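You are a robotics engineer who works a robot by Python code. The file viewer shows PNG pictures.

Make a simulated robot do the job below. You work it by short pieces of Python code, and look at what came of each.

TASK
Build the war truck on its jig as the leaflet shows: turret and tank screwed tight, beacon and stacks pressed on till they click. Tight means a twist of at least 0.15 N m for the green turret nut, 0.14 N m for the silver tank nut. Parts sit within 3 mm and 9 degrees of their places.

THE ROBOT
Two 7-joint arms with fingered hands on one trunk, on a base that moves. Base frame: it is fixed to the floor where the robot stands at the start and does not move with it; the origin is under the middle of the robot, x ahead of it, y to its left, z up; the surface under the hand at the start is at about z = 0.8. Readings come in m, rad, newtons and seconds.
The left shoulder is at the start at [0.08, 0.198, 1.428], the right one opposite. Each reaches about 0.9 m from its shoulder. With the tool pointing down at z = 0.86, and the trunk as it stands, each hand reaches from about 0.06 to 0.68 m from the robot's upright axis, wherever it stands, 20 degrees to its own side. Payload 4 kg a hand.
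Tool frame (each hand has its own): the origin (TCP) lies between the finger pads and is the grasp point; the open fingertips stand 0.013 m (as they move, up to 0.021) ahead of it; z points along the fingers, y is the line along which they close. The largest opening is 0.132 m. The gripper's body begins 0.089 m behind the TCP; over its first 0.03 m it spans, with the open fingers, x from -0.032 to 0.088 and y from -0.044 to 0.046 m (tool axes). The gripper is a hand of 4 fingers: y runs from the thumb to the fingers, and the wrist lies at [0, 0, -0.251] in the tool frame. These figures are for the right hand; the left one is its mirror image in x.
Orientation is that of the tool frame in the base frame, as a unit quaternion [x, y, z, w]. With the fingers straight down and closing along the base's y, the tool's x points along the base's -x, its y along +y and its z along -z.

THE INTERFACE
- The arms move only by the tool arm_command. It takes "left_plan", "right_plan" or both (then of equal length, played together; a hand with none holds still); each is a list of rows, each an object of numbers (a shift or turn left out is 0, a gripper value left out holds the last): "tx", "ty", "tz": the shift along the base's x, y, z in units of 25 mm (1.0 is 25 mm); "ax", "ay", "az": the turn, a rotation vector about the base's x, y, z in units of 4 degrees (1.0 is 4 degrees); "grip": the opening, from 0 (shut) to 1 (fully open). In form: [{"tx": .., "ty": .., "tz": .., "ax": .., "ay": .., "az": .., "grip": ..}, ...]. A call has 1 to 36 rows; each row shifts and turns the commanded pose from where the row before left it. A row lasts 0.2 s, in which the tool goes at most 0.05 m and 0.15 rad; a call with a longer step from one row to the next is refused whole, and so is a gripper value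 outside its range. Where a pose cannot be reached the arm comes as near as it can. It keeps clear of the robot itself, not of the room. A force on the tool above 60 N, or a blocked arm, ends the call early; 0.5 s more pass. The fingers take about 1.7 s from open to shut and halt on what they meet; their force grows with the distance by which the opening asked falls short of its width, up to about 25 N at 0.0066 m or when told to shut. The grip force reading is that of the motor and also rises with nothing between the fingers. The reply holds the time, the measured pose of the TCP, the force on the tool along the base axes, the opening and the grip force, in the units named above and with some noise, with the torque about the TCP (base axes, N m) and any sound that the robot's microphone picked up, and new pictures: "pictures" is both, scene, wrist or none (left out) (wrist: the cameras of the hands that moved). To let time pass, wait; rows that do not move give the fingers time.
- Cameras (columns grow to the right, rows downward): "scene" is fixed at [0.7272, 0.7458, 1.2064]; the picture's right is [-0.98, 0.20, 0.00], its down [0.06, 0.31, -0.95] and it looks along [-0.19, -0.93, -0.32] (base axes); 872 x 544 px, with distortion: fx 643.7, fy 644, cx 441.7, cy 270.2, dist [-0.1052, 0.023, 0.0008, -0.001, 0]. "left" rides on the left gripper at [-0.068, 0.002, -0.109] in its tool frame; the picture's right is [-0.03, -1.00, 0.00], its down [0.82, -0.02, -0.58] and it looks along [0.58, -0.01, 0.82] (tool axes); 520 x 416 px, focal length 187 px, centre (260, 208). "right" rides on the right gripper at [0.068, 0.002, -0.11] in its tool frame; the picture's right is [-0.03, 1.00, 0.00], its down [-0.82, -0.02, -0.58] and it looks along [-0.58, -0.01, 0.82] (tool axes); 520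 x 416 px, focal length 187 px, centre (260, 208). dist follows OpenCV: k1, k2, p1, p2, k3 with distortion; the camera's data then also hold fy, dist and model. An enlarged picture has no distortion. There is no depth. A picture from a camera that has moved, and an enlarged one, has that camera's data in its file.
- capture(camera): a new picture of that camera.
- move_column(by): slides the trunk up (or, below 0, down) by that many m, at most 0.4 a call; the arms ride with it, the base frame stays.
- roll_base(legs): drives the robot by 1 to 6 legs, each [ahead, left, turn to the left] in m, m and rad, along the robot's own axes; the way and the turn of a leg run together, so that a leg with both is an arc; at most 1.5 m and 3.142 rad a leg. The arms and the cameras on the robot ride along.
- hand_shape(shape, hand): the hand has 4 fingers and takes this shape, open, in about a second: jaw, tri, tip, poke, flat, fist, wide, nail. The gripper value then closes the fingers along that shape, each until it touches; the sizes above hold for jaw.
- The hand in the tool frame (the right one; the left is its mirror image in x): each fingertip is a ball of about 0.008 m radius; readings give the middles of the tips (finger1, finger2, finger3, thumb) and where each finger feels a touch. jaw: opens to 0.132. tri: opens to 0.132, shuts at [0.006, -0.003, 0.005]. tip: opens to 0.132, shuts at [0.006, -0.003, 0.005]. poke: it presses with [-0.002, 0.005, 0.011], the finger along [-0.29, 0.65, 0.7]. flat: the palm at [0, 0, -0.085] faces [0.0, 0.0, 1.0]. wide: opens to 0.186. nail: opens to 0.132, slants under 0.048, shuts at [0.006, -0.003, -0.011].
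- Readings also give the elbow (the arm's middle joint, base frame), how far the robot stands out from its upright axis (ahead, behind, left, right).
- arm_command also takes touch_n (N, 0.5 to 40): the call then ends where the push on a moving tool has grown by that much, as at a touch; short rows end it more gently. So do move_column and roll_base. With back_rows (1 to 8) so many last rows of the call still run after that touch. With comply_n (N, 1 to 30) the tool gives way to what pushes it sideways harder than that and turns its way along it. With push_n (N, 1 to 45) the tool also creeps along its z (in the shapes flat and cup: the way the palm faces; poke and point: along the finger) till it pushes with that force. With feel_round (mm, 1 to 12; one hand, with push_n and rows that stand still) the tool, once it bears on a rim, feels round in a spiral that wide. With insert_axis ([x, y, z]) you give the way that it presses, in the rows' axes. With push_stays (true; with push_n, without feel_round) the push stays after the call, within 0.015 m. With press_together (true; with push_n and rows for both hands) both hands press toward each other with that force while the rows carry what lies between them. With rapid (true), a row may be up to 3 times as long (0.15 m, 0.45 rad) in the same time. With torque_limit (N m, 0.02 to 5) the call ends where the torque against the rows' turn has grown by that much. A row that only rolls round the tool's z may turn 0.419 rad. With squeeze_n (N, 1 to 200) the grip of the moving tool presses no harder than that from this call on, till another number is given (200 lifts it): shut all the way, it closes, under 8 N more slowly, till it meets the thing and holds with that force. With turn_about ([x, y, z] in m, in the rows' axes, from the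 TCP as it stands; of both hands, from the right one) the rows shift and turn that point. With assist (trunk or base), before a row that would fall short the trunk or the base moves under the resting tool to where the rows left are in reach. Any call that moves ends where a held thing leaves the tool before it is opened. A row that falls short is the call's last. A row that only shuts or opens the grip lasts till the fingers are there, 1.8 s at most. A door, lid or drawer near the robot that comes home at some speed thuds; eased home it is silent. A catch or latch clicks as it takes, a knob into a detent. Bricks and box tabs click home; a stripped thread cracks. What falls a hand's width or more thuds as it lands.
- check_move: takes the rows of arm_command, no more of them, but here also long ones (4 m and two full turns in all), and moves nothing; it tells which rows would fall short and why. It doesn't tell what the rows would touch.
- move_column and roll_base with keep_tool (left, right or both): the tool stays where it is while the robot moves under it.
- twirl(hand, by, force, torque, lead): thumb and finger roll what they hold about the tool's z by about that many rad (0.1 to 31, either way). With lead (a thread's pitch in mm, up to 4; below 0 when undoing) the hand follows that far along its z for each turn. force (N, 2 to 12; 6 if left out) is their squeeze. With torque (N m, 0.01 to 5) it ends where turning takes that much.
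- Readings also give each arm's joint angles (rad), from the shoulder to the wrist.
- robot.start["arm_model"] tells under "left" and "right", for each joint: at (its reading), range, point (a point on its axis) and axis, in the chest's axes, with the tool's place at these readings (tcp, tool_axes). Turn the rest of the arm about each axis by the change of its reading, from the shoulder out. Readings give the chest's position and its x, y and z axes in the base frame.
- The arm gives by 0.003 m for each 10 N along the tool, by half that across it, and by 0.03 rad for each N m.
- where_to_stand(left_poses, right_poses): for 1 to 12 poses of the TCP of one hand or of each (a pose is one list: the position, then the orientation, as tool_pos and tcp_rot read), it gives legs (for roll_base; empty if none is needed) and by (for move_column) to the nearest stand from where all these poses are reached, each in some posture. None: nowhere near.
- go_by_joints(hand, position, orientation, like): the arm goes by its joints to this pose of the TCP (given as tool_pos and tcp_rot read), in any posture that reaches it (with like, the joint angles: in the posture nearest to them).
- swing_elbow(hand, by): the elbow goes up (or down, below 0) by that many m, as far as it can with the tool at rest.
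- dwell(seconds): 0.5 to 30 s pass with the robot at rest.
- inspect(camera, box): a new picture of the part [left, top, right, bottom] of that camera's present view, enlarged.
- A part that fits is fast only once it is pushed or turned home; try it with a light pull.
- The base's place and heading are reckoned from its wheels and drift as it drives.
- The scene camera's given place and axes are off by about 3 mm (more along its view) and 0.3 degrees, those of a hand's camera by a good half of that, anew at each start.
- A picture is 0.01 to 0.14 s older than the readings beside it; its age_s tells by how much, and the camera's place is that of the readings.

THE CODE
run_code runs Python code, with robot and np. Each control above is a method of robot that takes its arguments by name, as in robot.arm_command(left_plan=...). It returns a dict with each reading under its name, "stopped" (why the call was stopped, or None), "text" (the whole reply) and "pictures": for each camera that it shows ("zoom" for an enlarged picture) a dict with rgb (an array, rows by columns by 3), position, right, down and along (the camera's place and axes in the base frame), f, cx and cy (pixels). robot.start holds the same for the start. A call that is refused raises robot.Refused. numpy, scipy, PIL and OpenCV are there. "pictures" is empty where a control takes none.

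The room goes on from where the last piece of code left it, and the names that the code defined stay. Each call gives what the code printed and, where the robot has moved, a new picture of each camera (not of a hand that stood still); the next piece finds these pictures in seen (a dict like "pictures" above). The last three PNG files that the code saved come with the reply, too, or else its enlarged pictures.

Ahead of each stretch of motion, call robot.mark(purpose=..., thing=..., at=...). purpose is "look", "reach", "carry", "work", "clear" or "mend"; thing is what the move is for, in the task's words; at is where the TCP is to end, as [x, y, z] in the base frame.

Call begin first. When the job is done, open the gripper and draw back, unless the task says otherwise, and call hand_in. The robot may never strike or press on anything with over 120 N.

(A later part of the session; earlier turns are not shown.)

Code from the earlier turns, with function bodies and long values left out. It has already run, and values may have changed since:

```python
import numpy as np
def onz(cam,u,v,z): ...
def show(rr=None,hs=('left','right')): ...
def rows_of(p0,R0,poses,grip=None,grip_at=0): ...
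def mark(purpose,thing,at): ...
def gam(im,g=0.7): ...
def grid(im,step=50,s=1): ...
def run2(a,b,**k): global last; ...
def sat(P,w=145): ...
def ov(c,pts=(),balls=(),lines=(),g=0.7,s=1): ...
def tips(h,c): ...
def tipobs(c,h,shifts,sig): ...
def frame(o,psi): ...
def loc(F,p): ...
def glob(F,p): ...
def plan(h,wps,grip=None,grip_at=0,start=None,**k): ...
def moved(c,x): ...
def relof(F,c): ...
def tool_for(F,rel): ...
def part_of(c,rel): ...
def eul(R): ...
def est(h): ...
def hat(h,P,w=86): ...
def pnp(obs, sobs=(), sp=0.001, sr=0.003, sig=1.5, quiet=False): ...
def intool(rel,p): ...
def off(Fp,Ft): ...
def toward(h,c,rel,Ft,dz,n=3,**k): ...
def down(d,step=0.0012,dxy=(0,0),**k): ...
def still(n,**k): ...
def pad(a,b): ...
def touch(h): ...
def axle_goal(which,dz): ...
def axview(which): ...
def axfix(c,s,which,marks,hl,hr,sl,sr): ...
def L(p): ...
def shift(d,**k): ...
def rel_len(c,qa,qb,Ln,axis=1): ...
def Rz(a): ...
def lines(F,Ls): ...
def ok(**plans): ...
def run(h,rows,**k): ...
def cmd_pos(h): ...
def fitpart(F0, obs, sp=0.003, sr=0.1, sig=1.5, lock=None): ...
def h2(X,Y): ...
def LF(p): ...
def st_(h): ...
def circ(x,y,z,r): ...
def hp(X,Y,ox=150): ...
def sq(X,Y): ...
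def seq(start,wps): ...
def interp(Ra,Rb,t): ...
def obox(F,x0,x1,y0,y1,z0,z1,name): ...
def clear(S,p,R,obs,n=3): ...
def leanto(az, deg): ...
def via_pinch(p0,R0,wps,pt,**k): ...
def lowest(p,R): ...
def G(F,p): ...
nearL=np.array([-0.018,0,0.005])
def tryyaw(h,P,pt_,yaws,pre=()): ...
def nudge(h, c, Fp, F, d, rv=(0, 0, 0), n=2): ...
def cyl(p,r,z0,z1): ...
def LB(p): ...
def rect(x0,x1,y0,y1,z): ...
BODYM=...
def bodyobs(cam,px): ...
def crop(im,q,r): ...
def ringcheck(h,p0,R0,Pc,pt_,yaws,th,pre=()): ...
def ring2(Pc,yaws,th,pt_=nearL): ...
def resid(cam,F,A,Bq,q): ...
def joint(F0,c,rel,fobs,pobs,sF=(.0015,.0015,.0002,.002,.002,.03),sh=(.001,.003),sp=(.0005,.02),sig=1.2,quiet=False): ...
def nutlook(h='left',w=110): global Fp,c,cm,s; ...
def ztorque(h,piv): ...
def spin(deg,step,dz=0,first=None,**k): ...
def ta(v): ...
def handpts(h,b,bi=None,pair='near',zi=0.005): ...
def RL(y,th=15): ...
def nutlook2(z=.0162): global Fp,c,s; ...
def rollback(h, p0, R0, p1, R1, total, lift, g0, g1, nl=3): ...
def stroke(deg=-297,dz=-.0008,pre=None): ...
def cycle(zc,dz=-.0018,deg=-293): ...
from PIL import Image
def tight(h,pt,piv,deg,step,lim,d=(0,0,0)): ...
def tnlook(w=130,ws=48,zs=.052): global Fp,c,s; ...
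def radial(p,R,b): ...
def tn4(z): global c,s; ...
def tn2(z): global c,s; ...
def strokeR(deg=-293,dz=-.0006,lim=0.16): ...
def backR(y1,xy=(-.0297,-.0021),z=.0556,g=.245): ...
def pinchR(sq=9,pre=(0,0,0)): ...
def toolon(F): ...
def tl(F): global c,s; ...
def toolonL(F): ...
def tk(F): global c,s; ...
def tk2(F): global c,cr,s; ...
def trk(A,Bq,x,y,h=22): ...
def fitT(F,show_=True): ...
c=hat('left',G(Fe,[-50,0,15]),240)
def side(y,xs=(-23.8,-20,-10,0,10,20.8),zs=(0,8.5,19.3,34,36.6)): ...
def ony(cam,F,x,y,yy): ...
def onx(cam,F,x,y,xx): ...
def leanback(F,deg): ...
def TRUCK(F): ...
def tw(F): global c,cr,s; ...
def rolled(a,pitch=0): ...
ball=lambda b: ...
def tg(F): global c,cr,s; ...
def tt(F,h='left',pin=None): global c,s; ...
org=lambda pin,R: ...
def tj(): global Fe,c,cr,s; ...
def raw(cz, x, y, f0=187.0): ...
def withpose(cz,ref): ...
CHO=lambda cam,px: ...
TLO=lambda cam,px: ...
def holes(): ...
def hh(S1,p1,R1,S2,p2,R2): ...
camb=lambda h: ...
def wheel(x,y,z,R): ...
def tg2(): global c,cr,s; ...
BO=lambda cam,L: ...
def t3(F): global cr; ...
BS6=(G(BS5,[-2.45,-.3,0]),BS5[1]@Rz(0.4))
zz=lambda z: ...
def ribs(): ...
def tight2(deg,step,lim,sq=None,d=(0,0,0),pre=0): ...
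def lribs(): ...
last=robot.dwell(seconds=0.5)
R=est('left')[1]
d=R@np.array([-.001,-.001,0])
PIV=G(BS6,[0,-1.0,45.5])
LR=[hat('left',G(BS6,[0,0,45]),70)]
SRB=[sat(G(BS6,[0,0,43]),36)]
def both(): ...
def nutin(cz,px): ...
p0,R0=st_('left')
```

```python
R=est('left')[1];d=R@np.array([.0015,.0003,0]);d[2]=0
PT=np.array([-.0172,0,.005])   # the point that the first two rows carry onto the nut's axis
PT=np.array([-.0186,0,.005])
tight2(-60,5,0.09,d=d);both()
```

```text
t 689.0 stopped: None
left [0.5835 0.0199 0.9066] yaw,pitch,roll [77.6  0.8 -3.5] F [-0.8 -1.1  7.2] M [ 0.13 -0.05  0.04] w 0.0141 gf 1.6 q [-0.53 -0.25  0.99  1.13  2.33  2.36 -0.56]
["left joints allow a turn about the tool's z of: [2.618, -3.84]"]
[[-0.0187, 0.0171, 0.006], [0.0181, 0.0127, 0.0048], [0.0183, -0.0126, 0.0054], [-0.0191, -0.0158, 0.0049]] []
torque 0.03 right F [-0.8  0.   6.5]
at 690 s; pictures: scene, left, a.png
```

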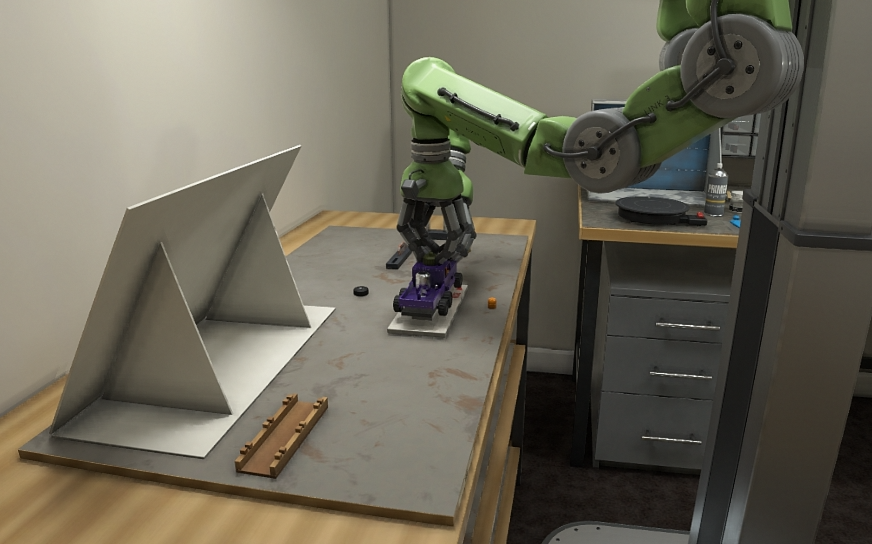

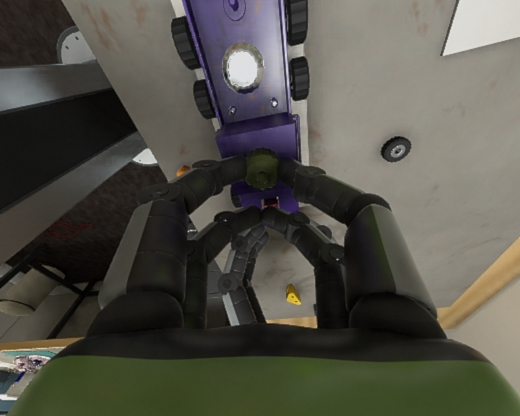

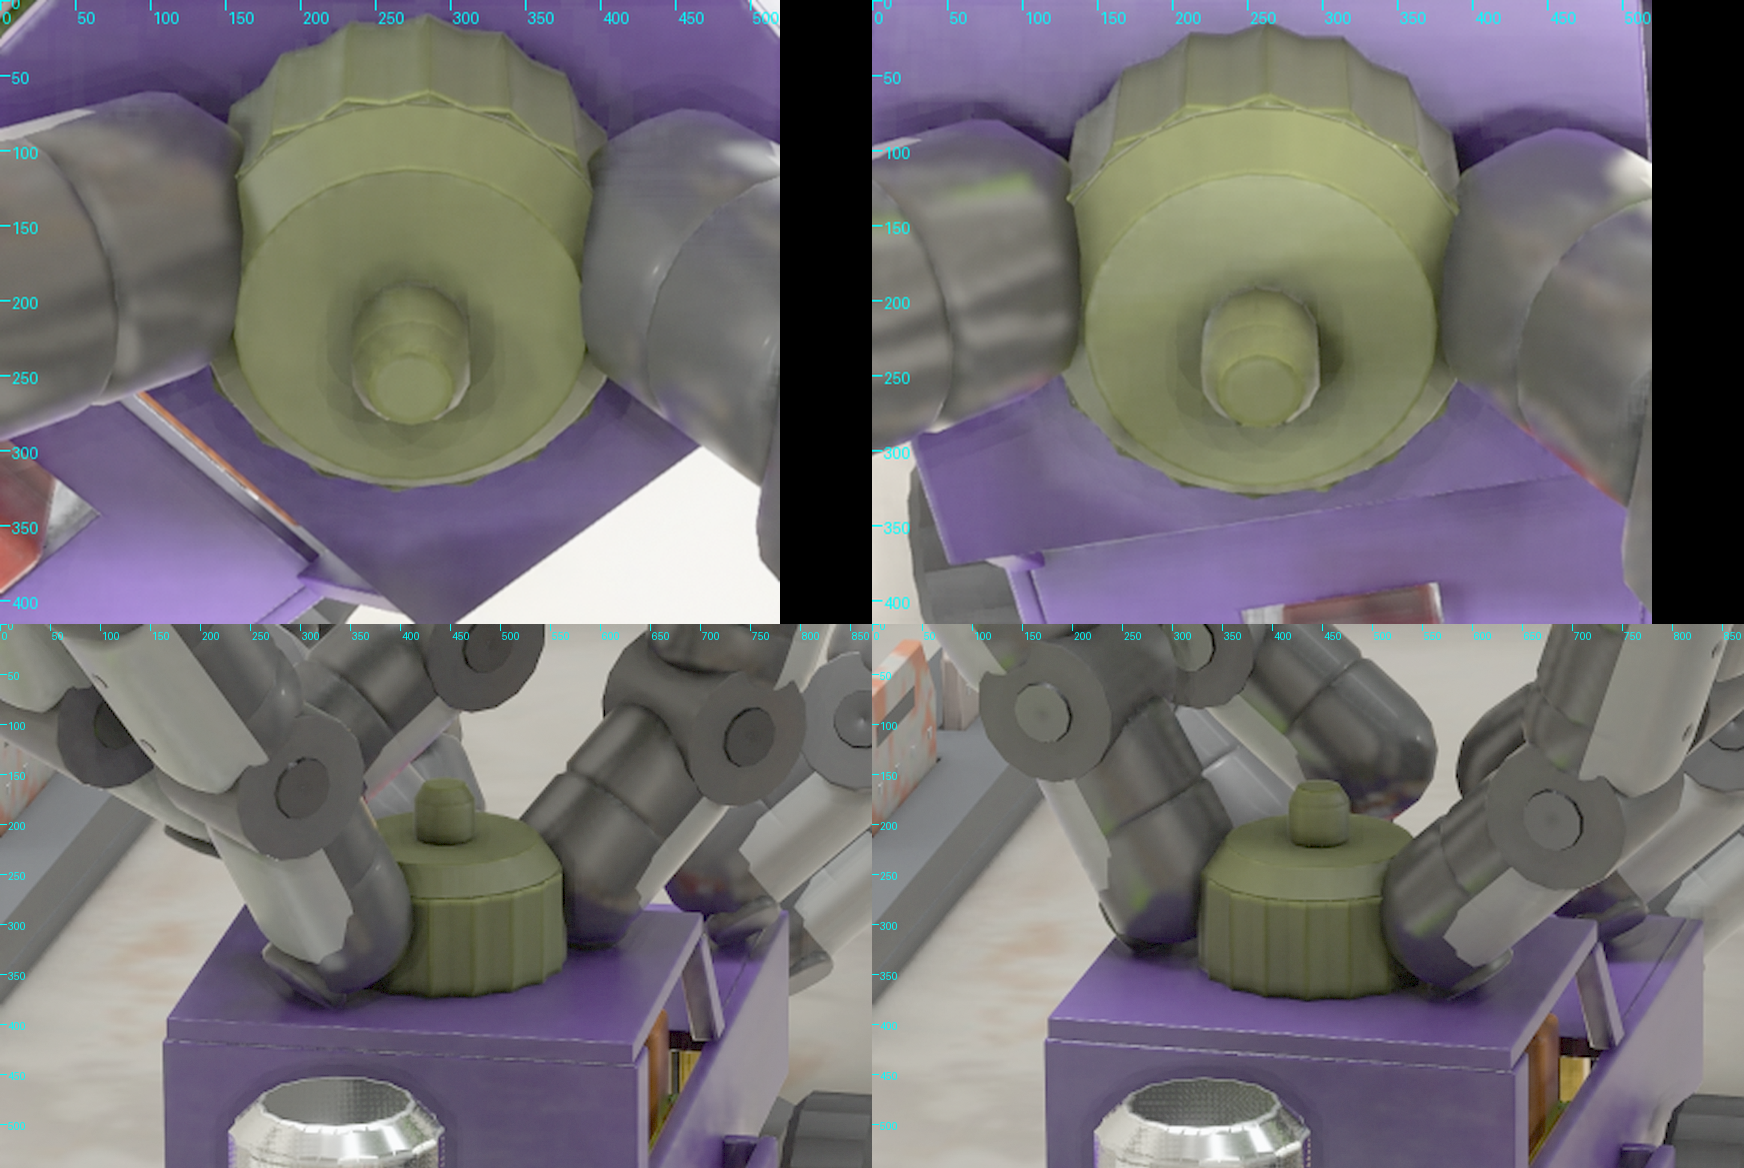

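```python
ims=[]
for i in range(4):
    last=robot.dwell(seconds=0.5);show();touch('left');touch('right');print(last.get('left_mean force'),last.get('right_mean force'),[l for l in last['text'].split('\n') if 'sound' in l])
    ims.append(grid(gam(sat(G(BS6,[-10,0,25]),100)['rgb'],.5),s=1))
W=Image.new('RGB',(1744,1088))
for i,im in enumerate(ims): W.paste(im,(872*(i%2),544*(i//2)))
W.save('a.png')
```

```text
t 691.5 stopped: None
left [0.5837 0.0204 0.9064] yaw,pitch,roll [77.6  0.8 -3.5] F [ 0.8 -0.1 11.2] M [ 0.37 -0.42 -0.08] w 0.0141 gf 3.1 q [-0.53 -0.25  0.99  1.13  2.33  2.36 -0.56]
right [ 0.5893 -0.0495  0.879 ] yaw,pitch,roll [90.   0.1 27.4] F [0.9 0.3 6.2] M [0.12 0.01 0.01] w 0.0239 gf 0.1 q [ 0.02 -0.32  0.69  1.45  2.81  2.27 -0.72]
[[-0.0178, 0.0173, 0.0047], [0.0183, 0.0105, 0.0034], [0.0181, -0.01, 0.004], [-0.0177, -0.0162, 0.0049]] ['left_touch: [[-0.018, 0.014, 0.0063], -, -, [-0.0169, -0.0117, 0.005]]']
[[0.0174, 0.0205, 0.005], [-0.0181, 0.0199, 0.0048], [-0.017, -0.0202, 0.0044], [0.0195, -0.02, 0.006]] ['right_touch: [-, [-0.0147, 0.0193, 0.0152], [-0.0136, -0.0193, 0.0135], -]']
[0.15, -0.03, 8.46] [-0.34, 0.43, 6.59] []
t 692.3 stopped: None
left [0.5834 0.0203 0.9065] yaw,pitch,roll [77.6  1.  -3.5] F [-0.1  0.4  3.6] M [ 0.1   0.07 -0.01] w 0.0134 gf 2.7 q [-0.53 -0.25  0.99  1.13  2.32  2.36 -0.56]
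right [ 0.5891 -0.0496  0.8789] yaw,pitch,roll [90.  -0.  27.4] F [0.4 1.6 3. ] M [-0.16 -0.   -0.02] w 0.0239 gf 0.1 q [ 0.02 -0.32  0.69  1.45  2.81  2.27 -0.72]
[[-0.0178, 0.0173, 0.0047], [0.0187, 0.0093, 0.0034], [0.0175, -0.0074, 0.0027], [-0.0178, -0.0144, 0.005]] ['left_touch: [[-0.0205, 0.0149, 0.0111], -, -, [-0.0204, -0.014, 0.0091]]']
[[0.0174, 0.0205, 0.005], [-0.0181, 0.0199, 0.0048], [-0.0179, -0.0213, 0.006], [0.0195, -0.02, 0.006]] ['right_touch: [-, [-0.014, 0.0189, 0.014], [-0.0131, -0.0204, 0.0143], -]']
[-0.18, 0.4, 8.48] [0.15, -0.2, 7.16] []
t 693.0 stopped: None
left [0.5846 0.0215 0.9064] yaw,pitch,roll [77.6  0.7 -3.6] F [-0.  -0.2  3.5] M [ 0.09  0.06 -0.03] w 0.0126 gf 0.7 q [-0.53 -0.25  1.    1.13  2.32  2.36 -0.56]
right [ 0.5891 -0.0496  0.8793] yaw,pitch,roll [90.  -0.  27.4] F [0.9 0.8 3.3] M [-0.15  0.04  0.  ] w 0.024 gf 0.1 q [ 0.02 -0.32  0.69  1.45  2.81  2.27 -0.71]
[[-0.0183, 0.0178, 0.0063], [0.0183, 0.012, 0.0053], [0.018, -0.0121, 0.0051], [-0.0181, -0.0163, 0.0061]] []
[[0.0174, 0.0205, 0.005], [-0.0183, 0.0203, 0.0059], [-0.0178, -0.0207, 0.0054], [0.0195, -0.02, 0.006]] []
[0.4, 0.51, 9.72] [-0.07, -0.14, 7.16] []
t 693.8 stopped: None
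left [0.5841 0.0202 0.9069] yaw,pitch,roll [77.6  0.8 -3.5] F [-0.8  0.4  4.1] M [0.12 0.07 0.02] w 0.015 gf 3.3 q [-0.53 -0.25  0.99  1.13  2.32  2.36 -0.56]
right [ 0.5892 -0.0496  0.879 ] yaw,pitch,roll [89.9 -0.1 27.3] F [-0.4  1.4  3.7] M [-0.01  0.03  0.01] w 0.024 gf 0.1 q [ 0.02 -0.32  0.69  1.45  2.81  2.27 -0.71]
[[-0.0183, 0.0178, 0.0063], [0.0179, 0.012, 0.0048], [0.0184, -0.0105, 0.0045], [-0.0182, -0.017, 0.0049]] []
[[0.0174, 0.0205, 0.005], [-0.0184, 0.0203, 0.0046], [-0.018, -0.0197, 0.0057], [0.0195, -0.02, 0.006]] []
[-0.06, 0.47, 10.37] [-0.28, -0.18, 7.17] []
at 694 s; pictures: scene, a.png
```

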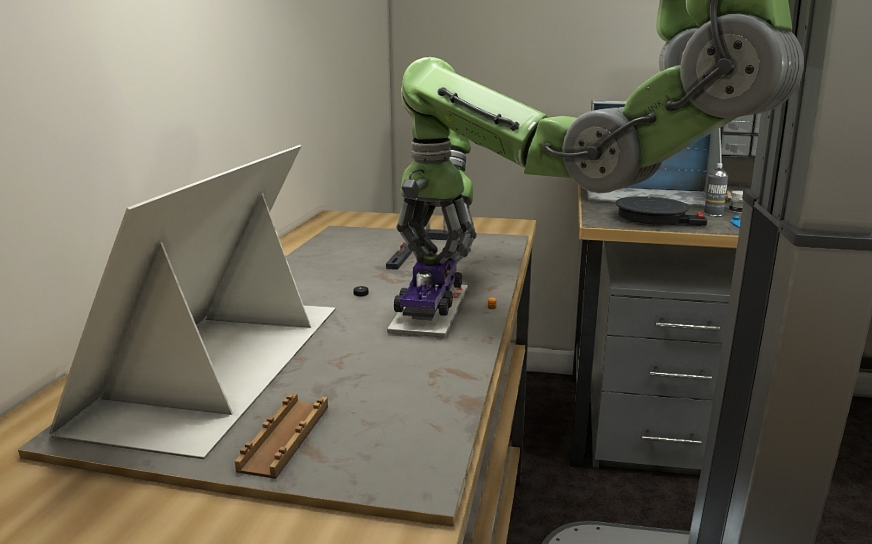

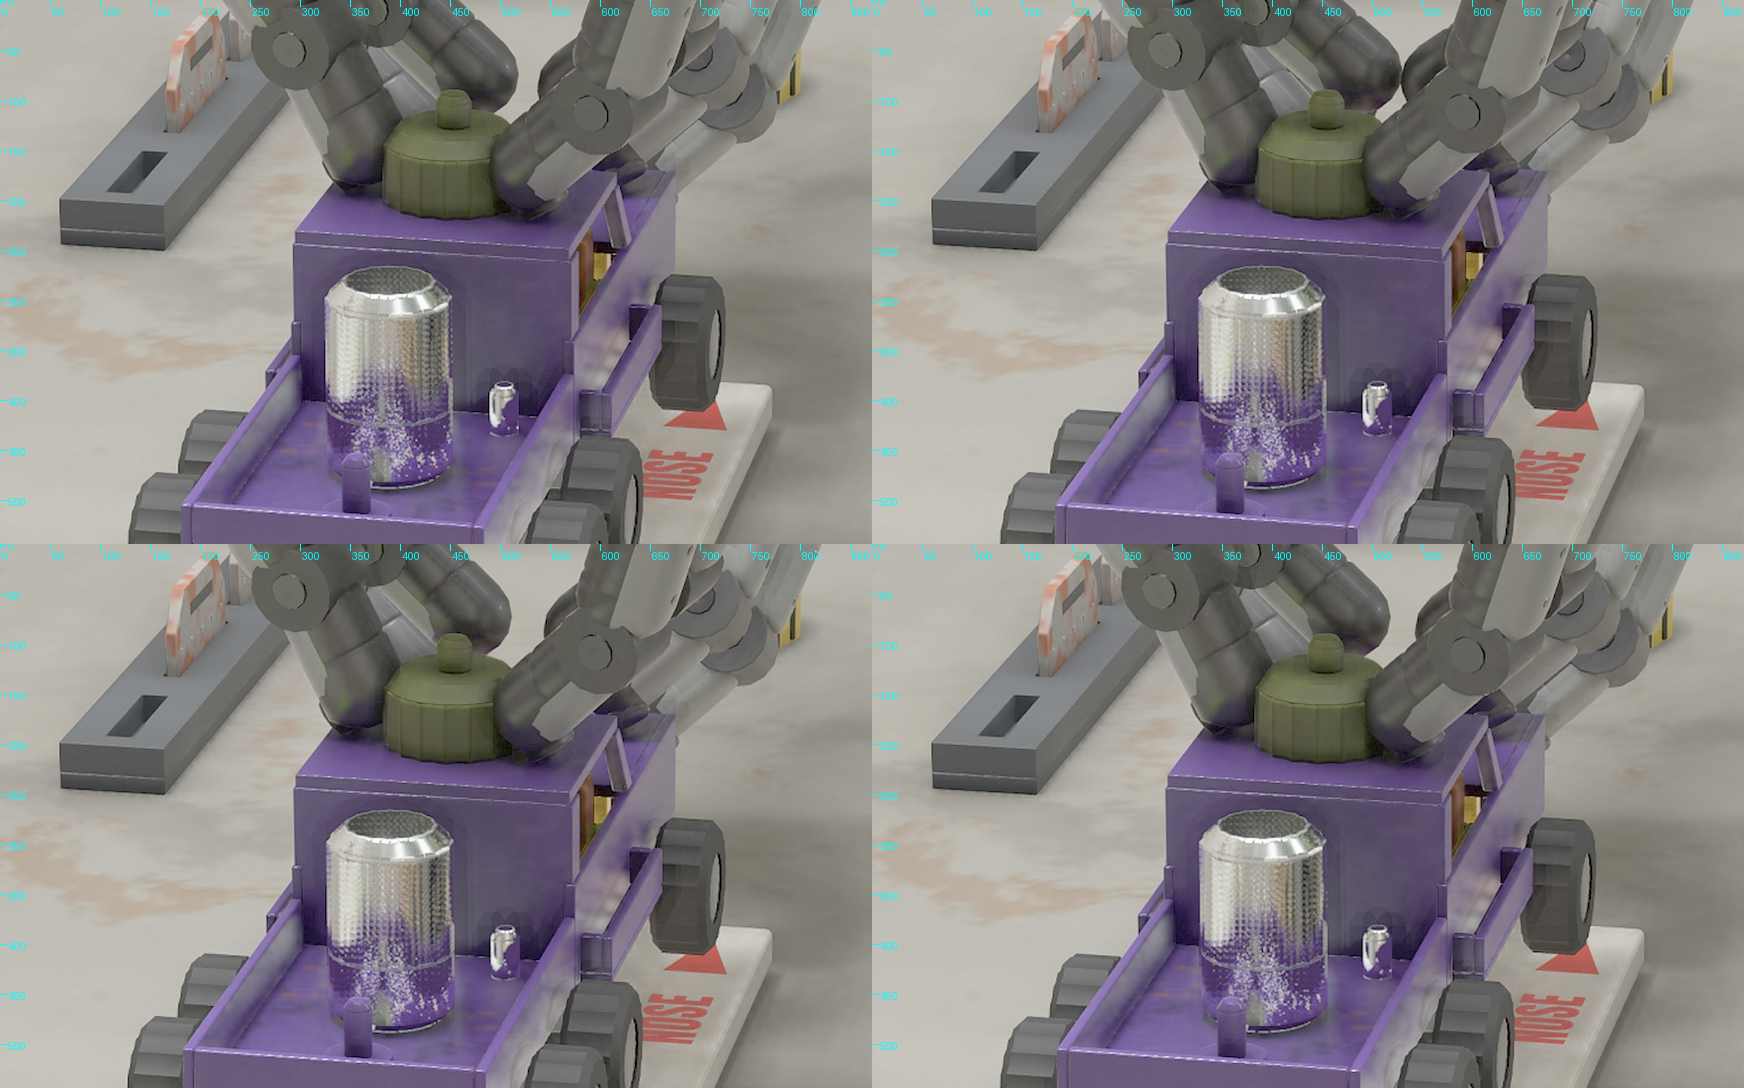

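```python
mark('mend','turret nut',cmd_pos('left')+[0,0,.003])
a=[shift([0,0,.0012],grip=.031/.132),shift([0,0,.0012]),shift([0,0,.001])]+still(3)
b=[shift([0,0,.0015]),shift([0,0,.0015]),shift([0,0,.0012])]+still(3)
run2(a,b);touch('left');touch('right');print(last.get('left_mean force'),last.get('right_mean force'))
tt(BS6);cr=hat('right',G(BS6,[50,0,15]),200);ov(cr,s=2,g=.6,lines=lines(BS6,BODYM[:2])).save('c.png')
```

```text
t 696.9 stopped: None
left [0.5833 0.0214 0.9068] yaw,pitch,roll [77.7  1.3 -3.7] F [-1.   0.6 -0.5] M [ 0.02  0.03 -0.02] w 0.0321 gf 0.0 q [-0.53 -0.26  1.    1.14  2.33  2.37 -0.56]
right [ 0.5903 -0.0473  0.8807] yaw,pitch,roll [89.9  0.1 27. ] F [ 0.3 -0.1  0. ] M [0. 0. 0.] w 0.0245 gf 0.1 q [ 0.01 -0.32  0.7   1.46  2.8   2.28 -0.71]
["left joints allow a turn about the tool's z of: [2.618, -3.84]", "right joints allow a turn about the tool's z of: [3.665, -2.269]"]
[[-0.0183, 0.0274, 0.0054], [0.0177, 0.024, 0.0059], [0.0184, -0.0234, 0.0047], [-0.0174, -0.0238, 0.005]] ['left_touch: [[-0.0234, 0.027, 0.0155], -, -, -]']
[[0.0174, 0.0205, 0.005], [-0.0184, 0.0203, 0.0046], [-0.018, -0.0197, 0.0057], [0.0195, -0.02, 0.006]] []
[-0.44, -0.01, 0.34] [-0.26, 0.09, -0.15]
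pinch in body [-1.2 -1.4 45.9] cmd [ 0.3 -0.3 45. ]
at 697 s; pictures: scene, left, a.png, b.png, c.png
```

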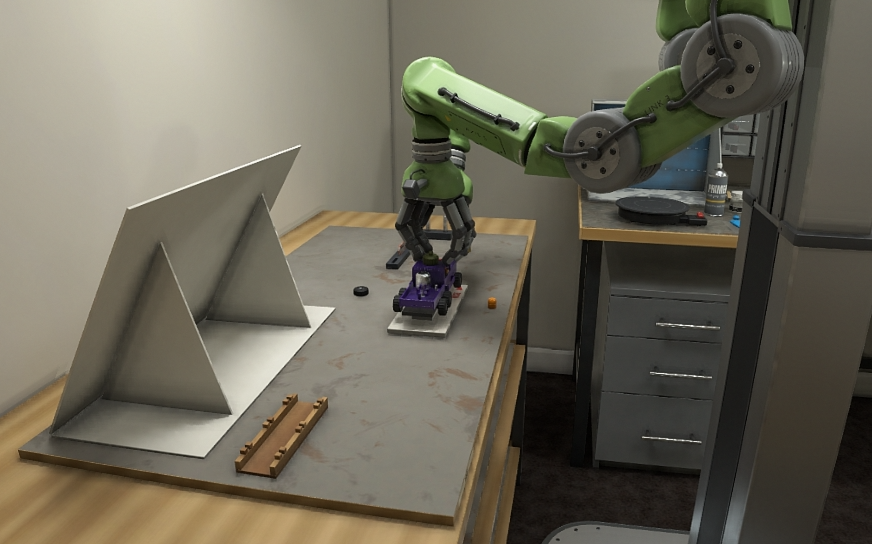

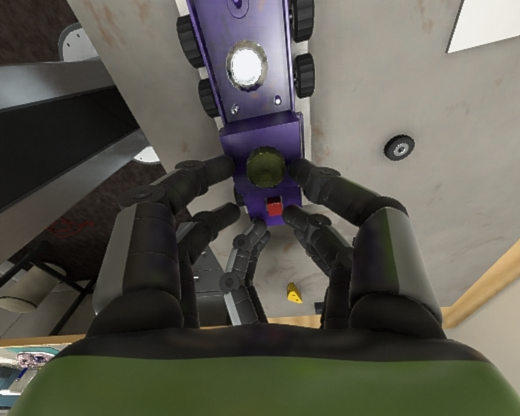

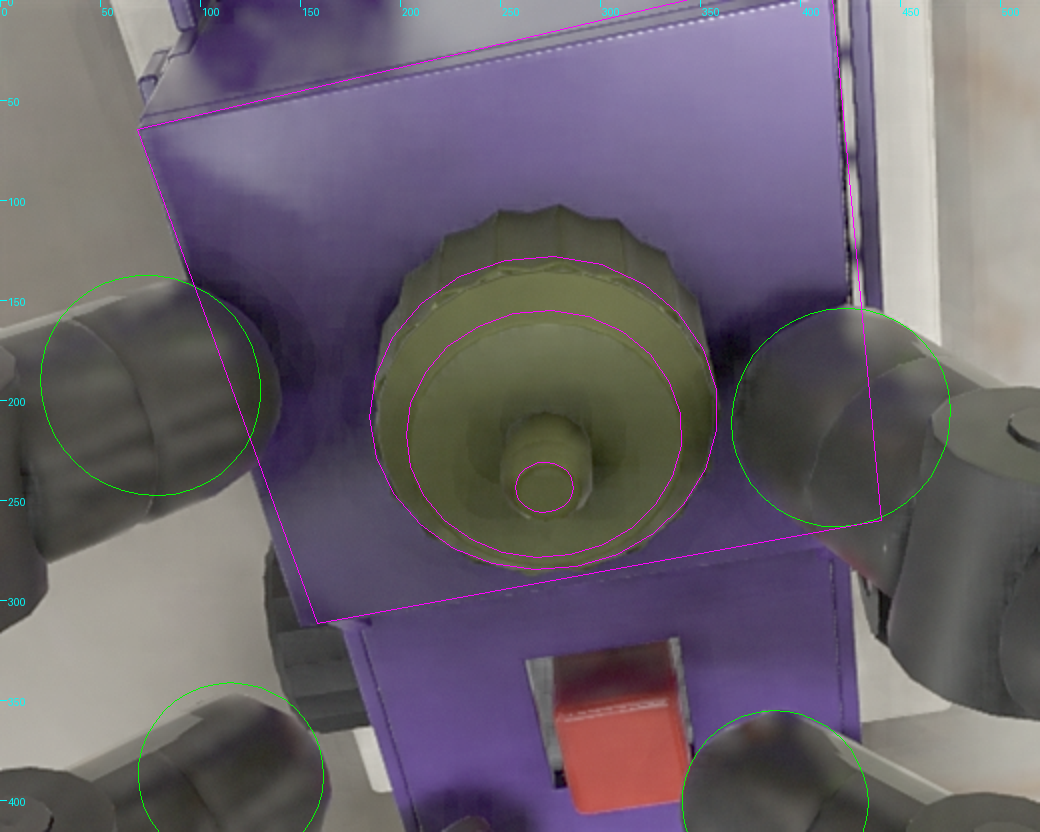

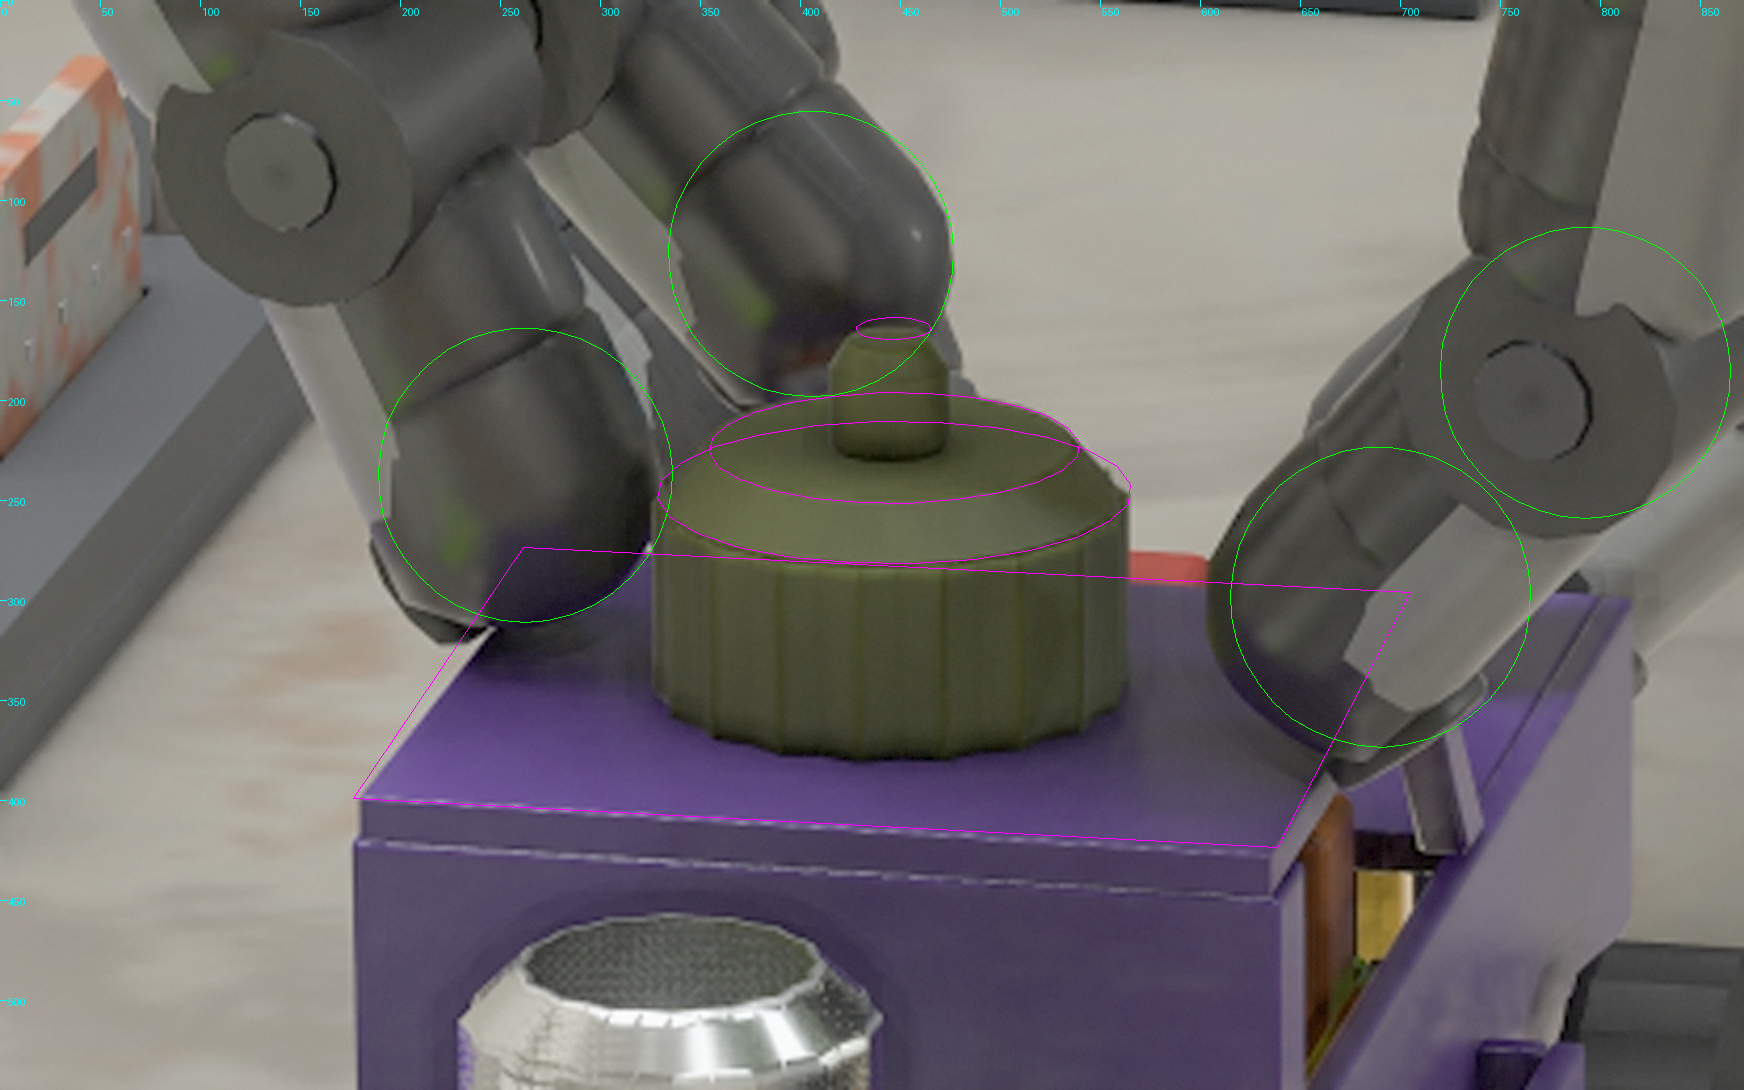

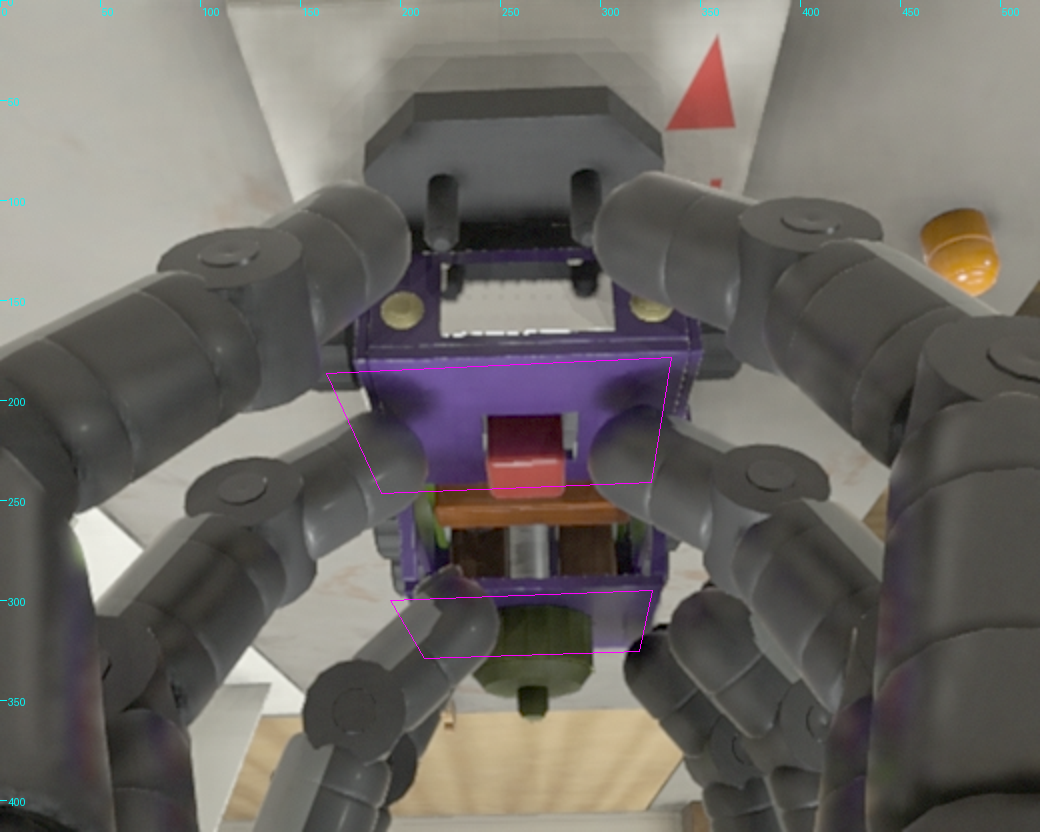

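```python
NP=onz(c,273,246,G(BS6,[0,0,56.7])[2]);print(loc(BS6,NP)*1000)
p0,R0=st_('left');pp=p0+R0@nearL
tx=G(BS6,[0.2,-0.2,0])[:2];zz=lambda z:np.r_[tx,G(BS6,[0,0,z])[2]]
R1=Rz(-48)@leanback(BS6,-4);Rm=Rz(-120)@leanback(BS6,-4)
ps=via_pinch(p0,R0,[(np.r_[pp[:2],pp[2]+.002],R0),(zz(48),Rz(8)@R0),(zz(48),Rm),(zz(48),Rz(-8)@R1),(zz(45.6),R1)],nearL,speed=.004,wspeed=.142,rad=.0005)
print(len(ps),min(clear(handpts('left',.0238),p+[0,0,.0009],R,TRUCK(BS6)[:5],1)[0][0] for p,R in ps[2:]))
mark('reach','turret nut',ps[-1][0])
run('left',rows_of(p0,R0,ps)+still(3));touch('left');print(last.get('left_mean force'),last.get('right_mean force'))
tt(BS6)
```

```text
[ 0.424   0.0184 56.7   ]
21 0.2
t 702.1 stopped: None
left [0.5997 0.0497 0.907 ] yaw,pitch,roll [-136.1   -2.6    2.9] F [0.6 1.  2.3] M [-0.09 -0.01  0.03] w 0.0315 gf 0.0 q [-0.53 -0.07  0.61  1.45  2.02  2.58  1.78]
["left joints allow a turn about the tool's z of: [5.236, -1.396]"]
[[-0.0185, 0.0226, 0.0046], [0.0177, 0.024, 0.0059], [0.0184, -0.0234, 0.0047], [-0.0174, -0.0238, 0.005]] ['left_touch: [[-0.0227, 0.0223, 0.0142], -, -, -]']
[0.21, -0.34, 1.81] [-0.14, 0.29, 0.2]
pinch in body [-0.1 -1.2 46.4] cmd [ 0.3 -0.6 45.7]
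at 702 s; pictures: scene, left, a.png, b.png
```

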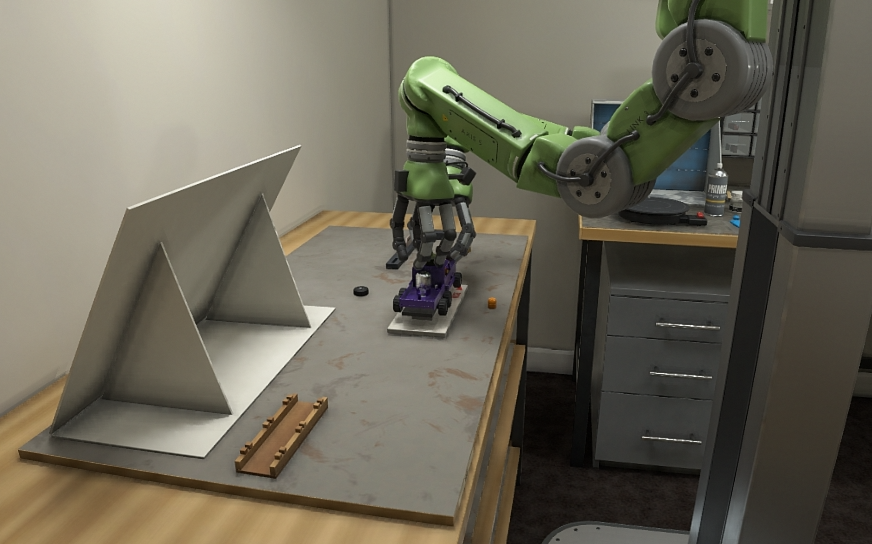

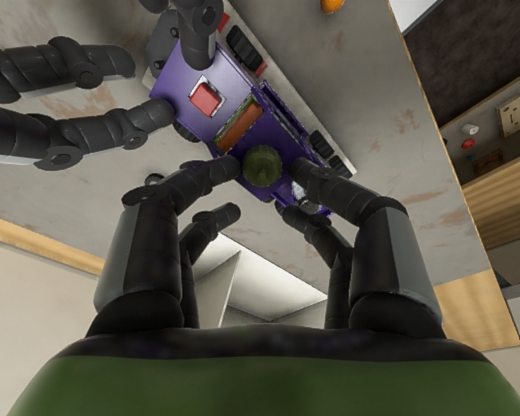

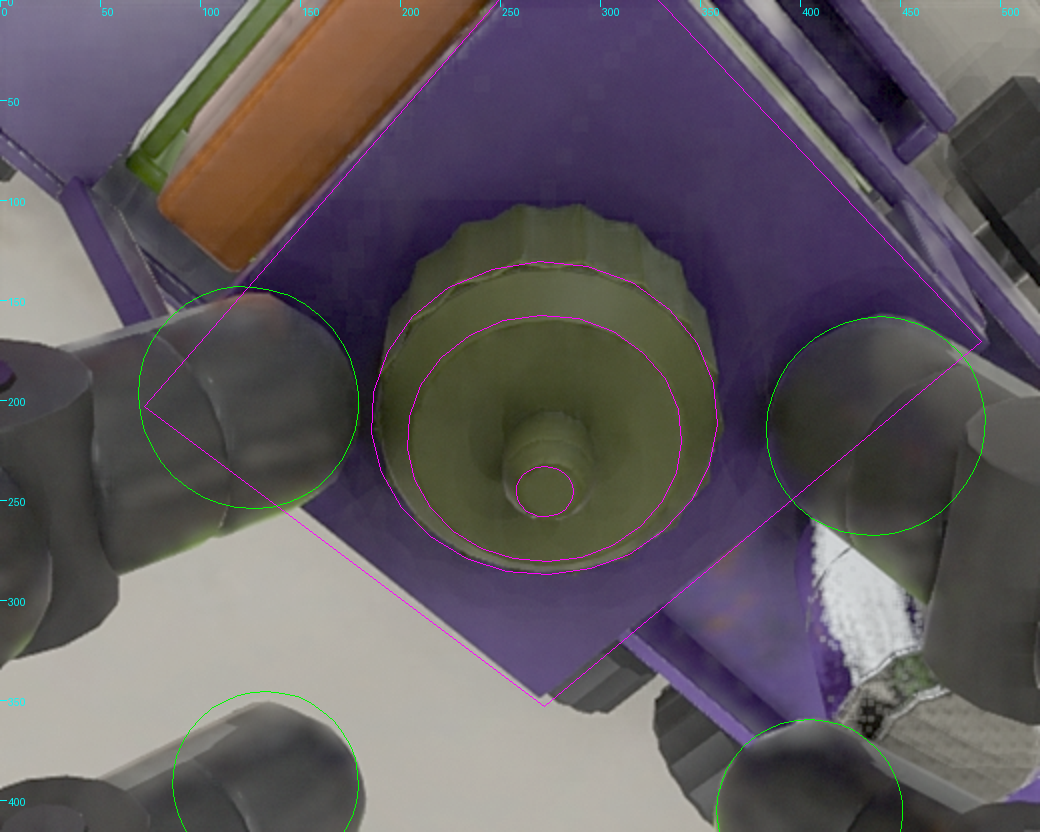

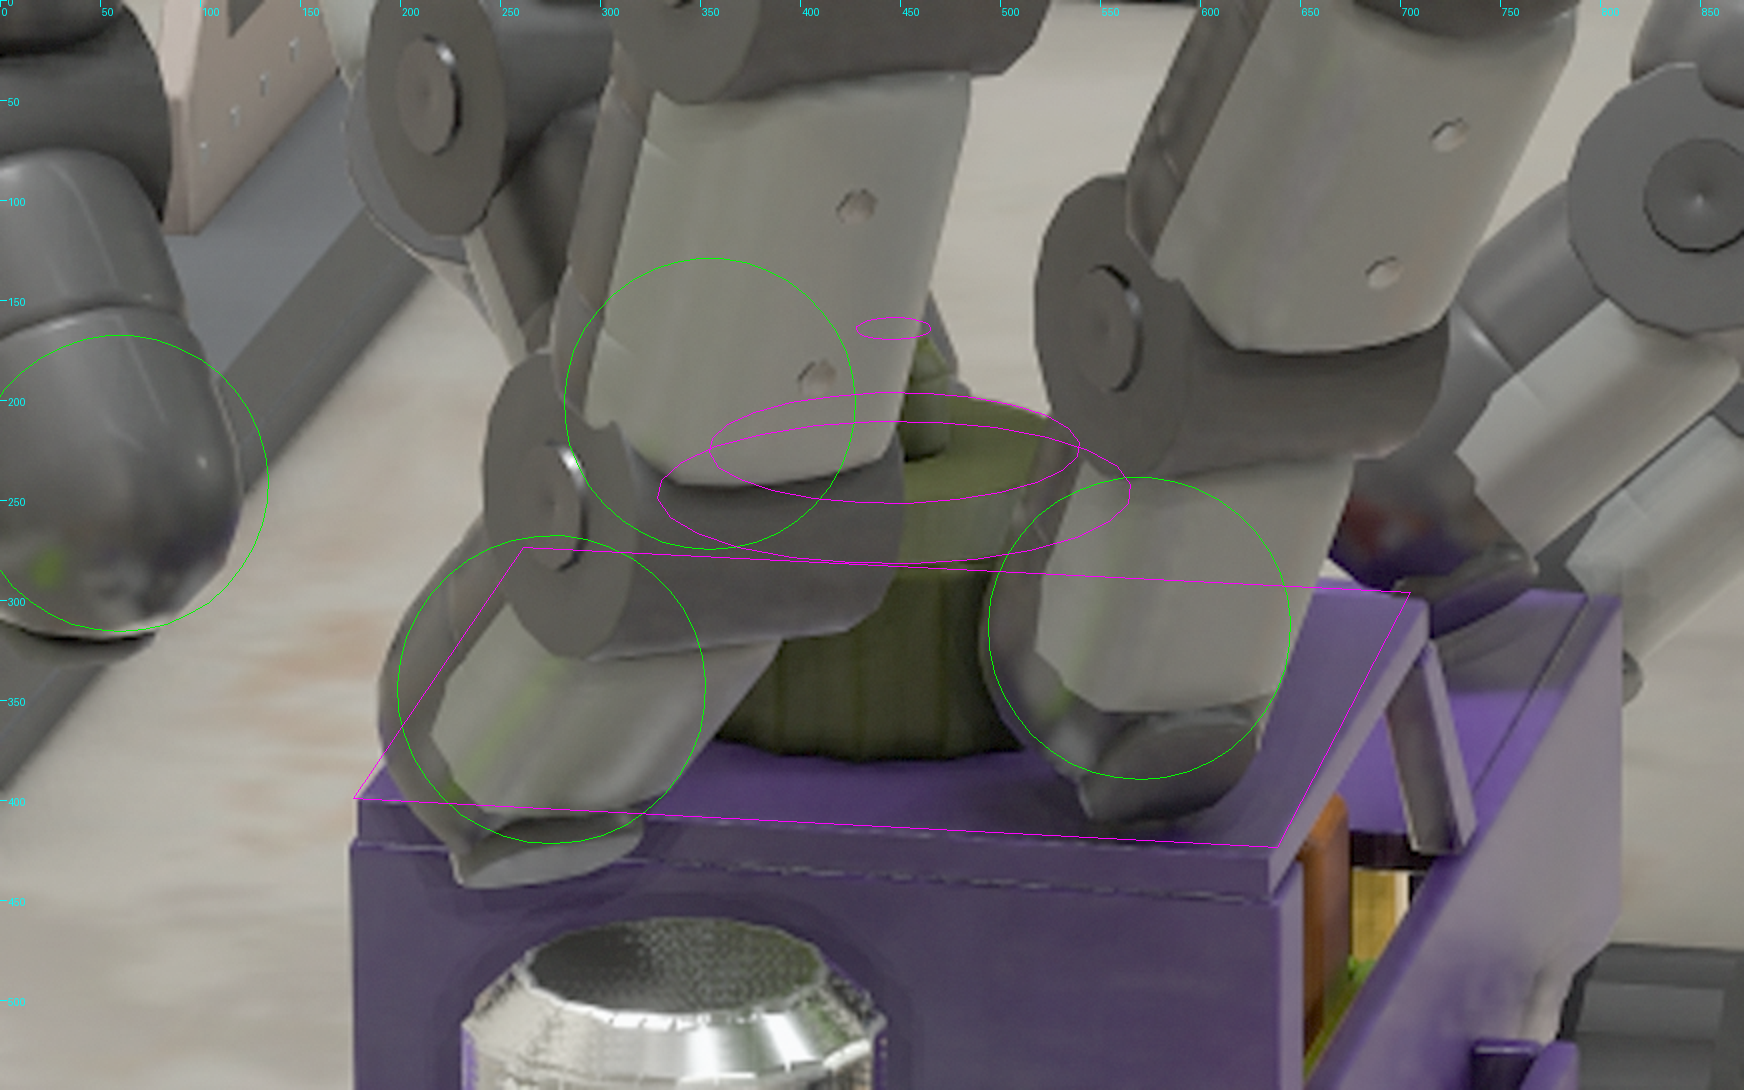

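```python
mark('work','turret nut',cmd_pos('left'))
R=est('left')[1];d=R@np.array([0,.0009,0]);d[2]=.0004
run('left',[shift(d)]+still(1,grip=0.0)+still(4),squeeze_n=7);touch('left');print(last.get('left_mean force'),last.get('right_mean force'))
PIV=G(BS6,[.3,-.2,45.5]);print('torque',ztorque('left',PIV))
both()
```

```text
t 704.2 stopped: None
left [0.6003 0.0486 0.905 ] yaw,pitch,roll [-136.1   -2.6    3.1] F [ 0.3 -0.1  1. ] M [-0.03 -0.01  0.03] w 0.0155 gf 6.7 q [-0.53 -0.07  0.6   1.44  2.02  2.58  1.79]
["left joints allow a turn about the tool's z of: [5.236, -1.396]"]
[[-0.0184, 0.0181, 0.0051], [0.0178, 0.0046, 0.0047], [0.0181, -0.0064, 0.0052], [-0.0178, -0.0185, 0.0045]] ['left_touch: [[-0.0187, 0.0132, 0.0055], -, -, [-0.0182, -0.014, 0.0044]]']
[0.21, -0.29, 1.46] [0.11, -0.08, -0.24]
torque 0.025719065607337485
at 704 s; pictures: scene, left, a.png
```

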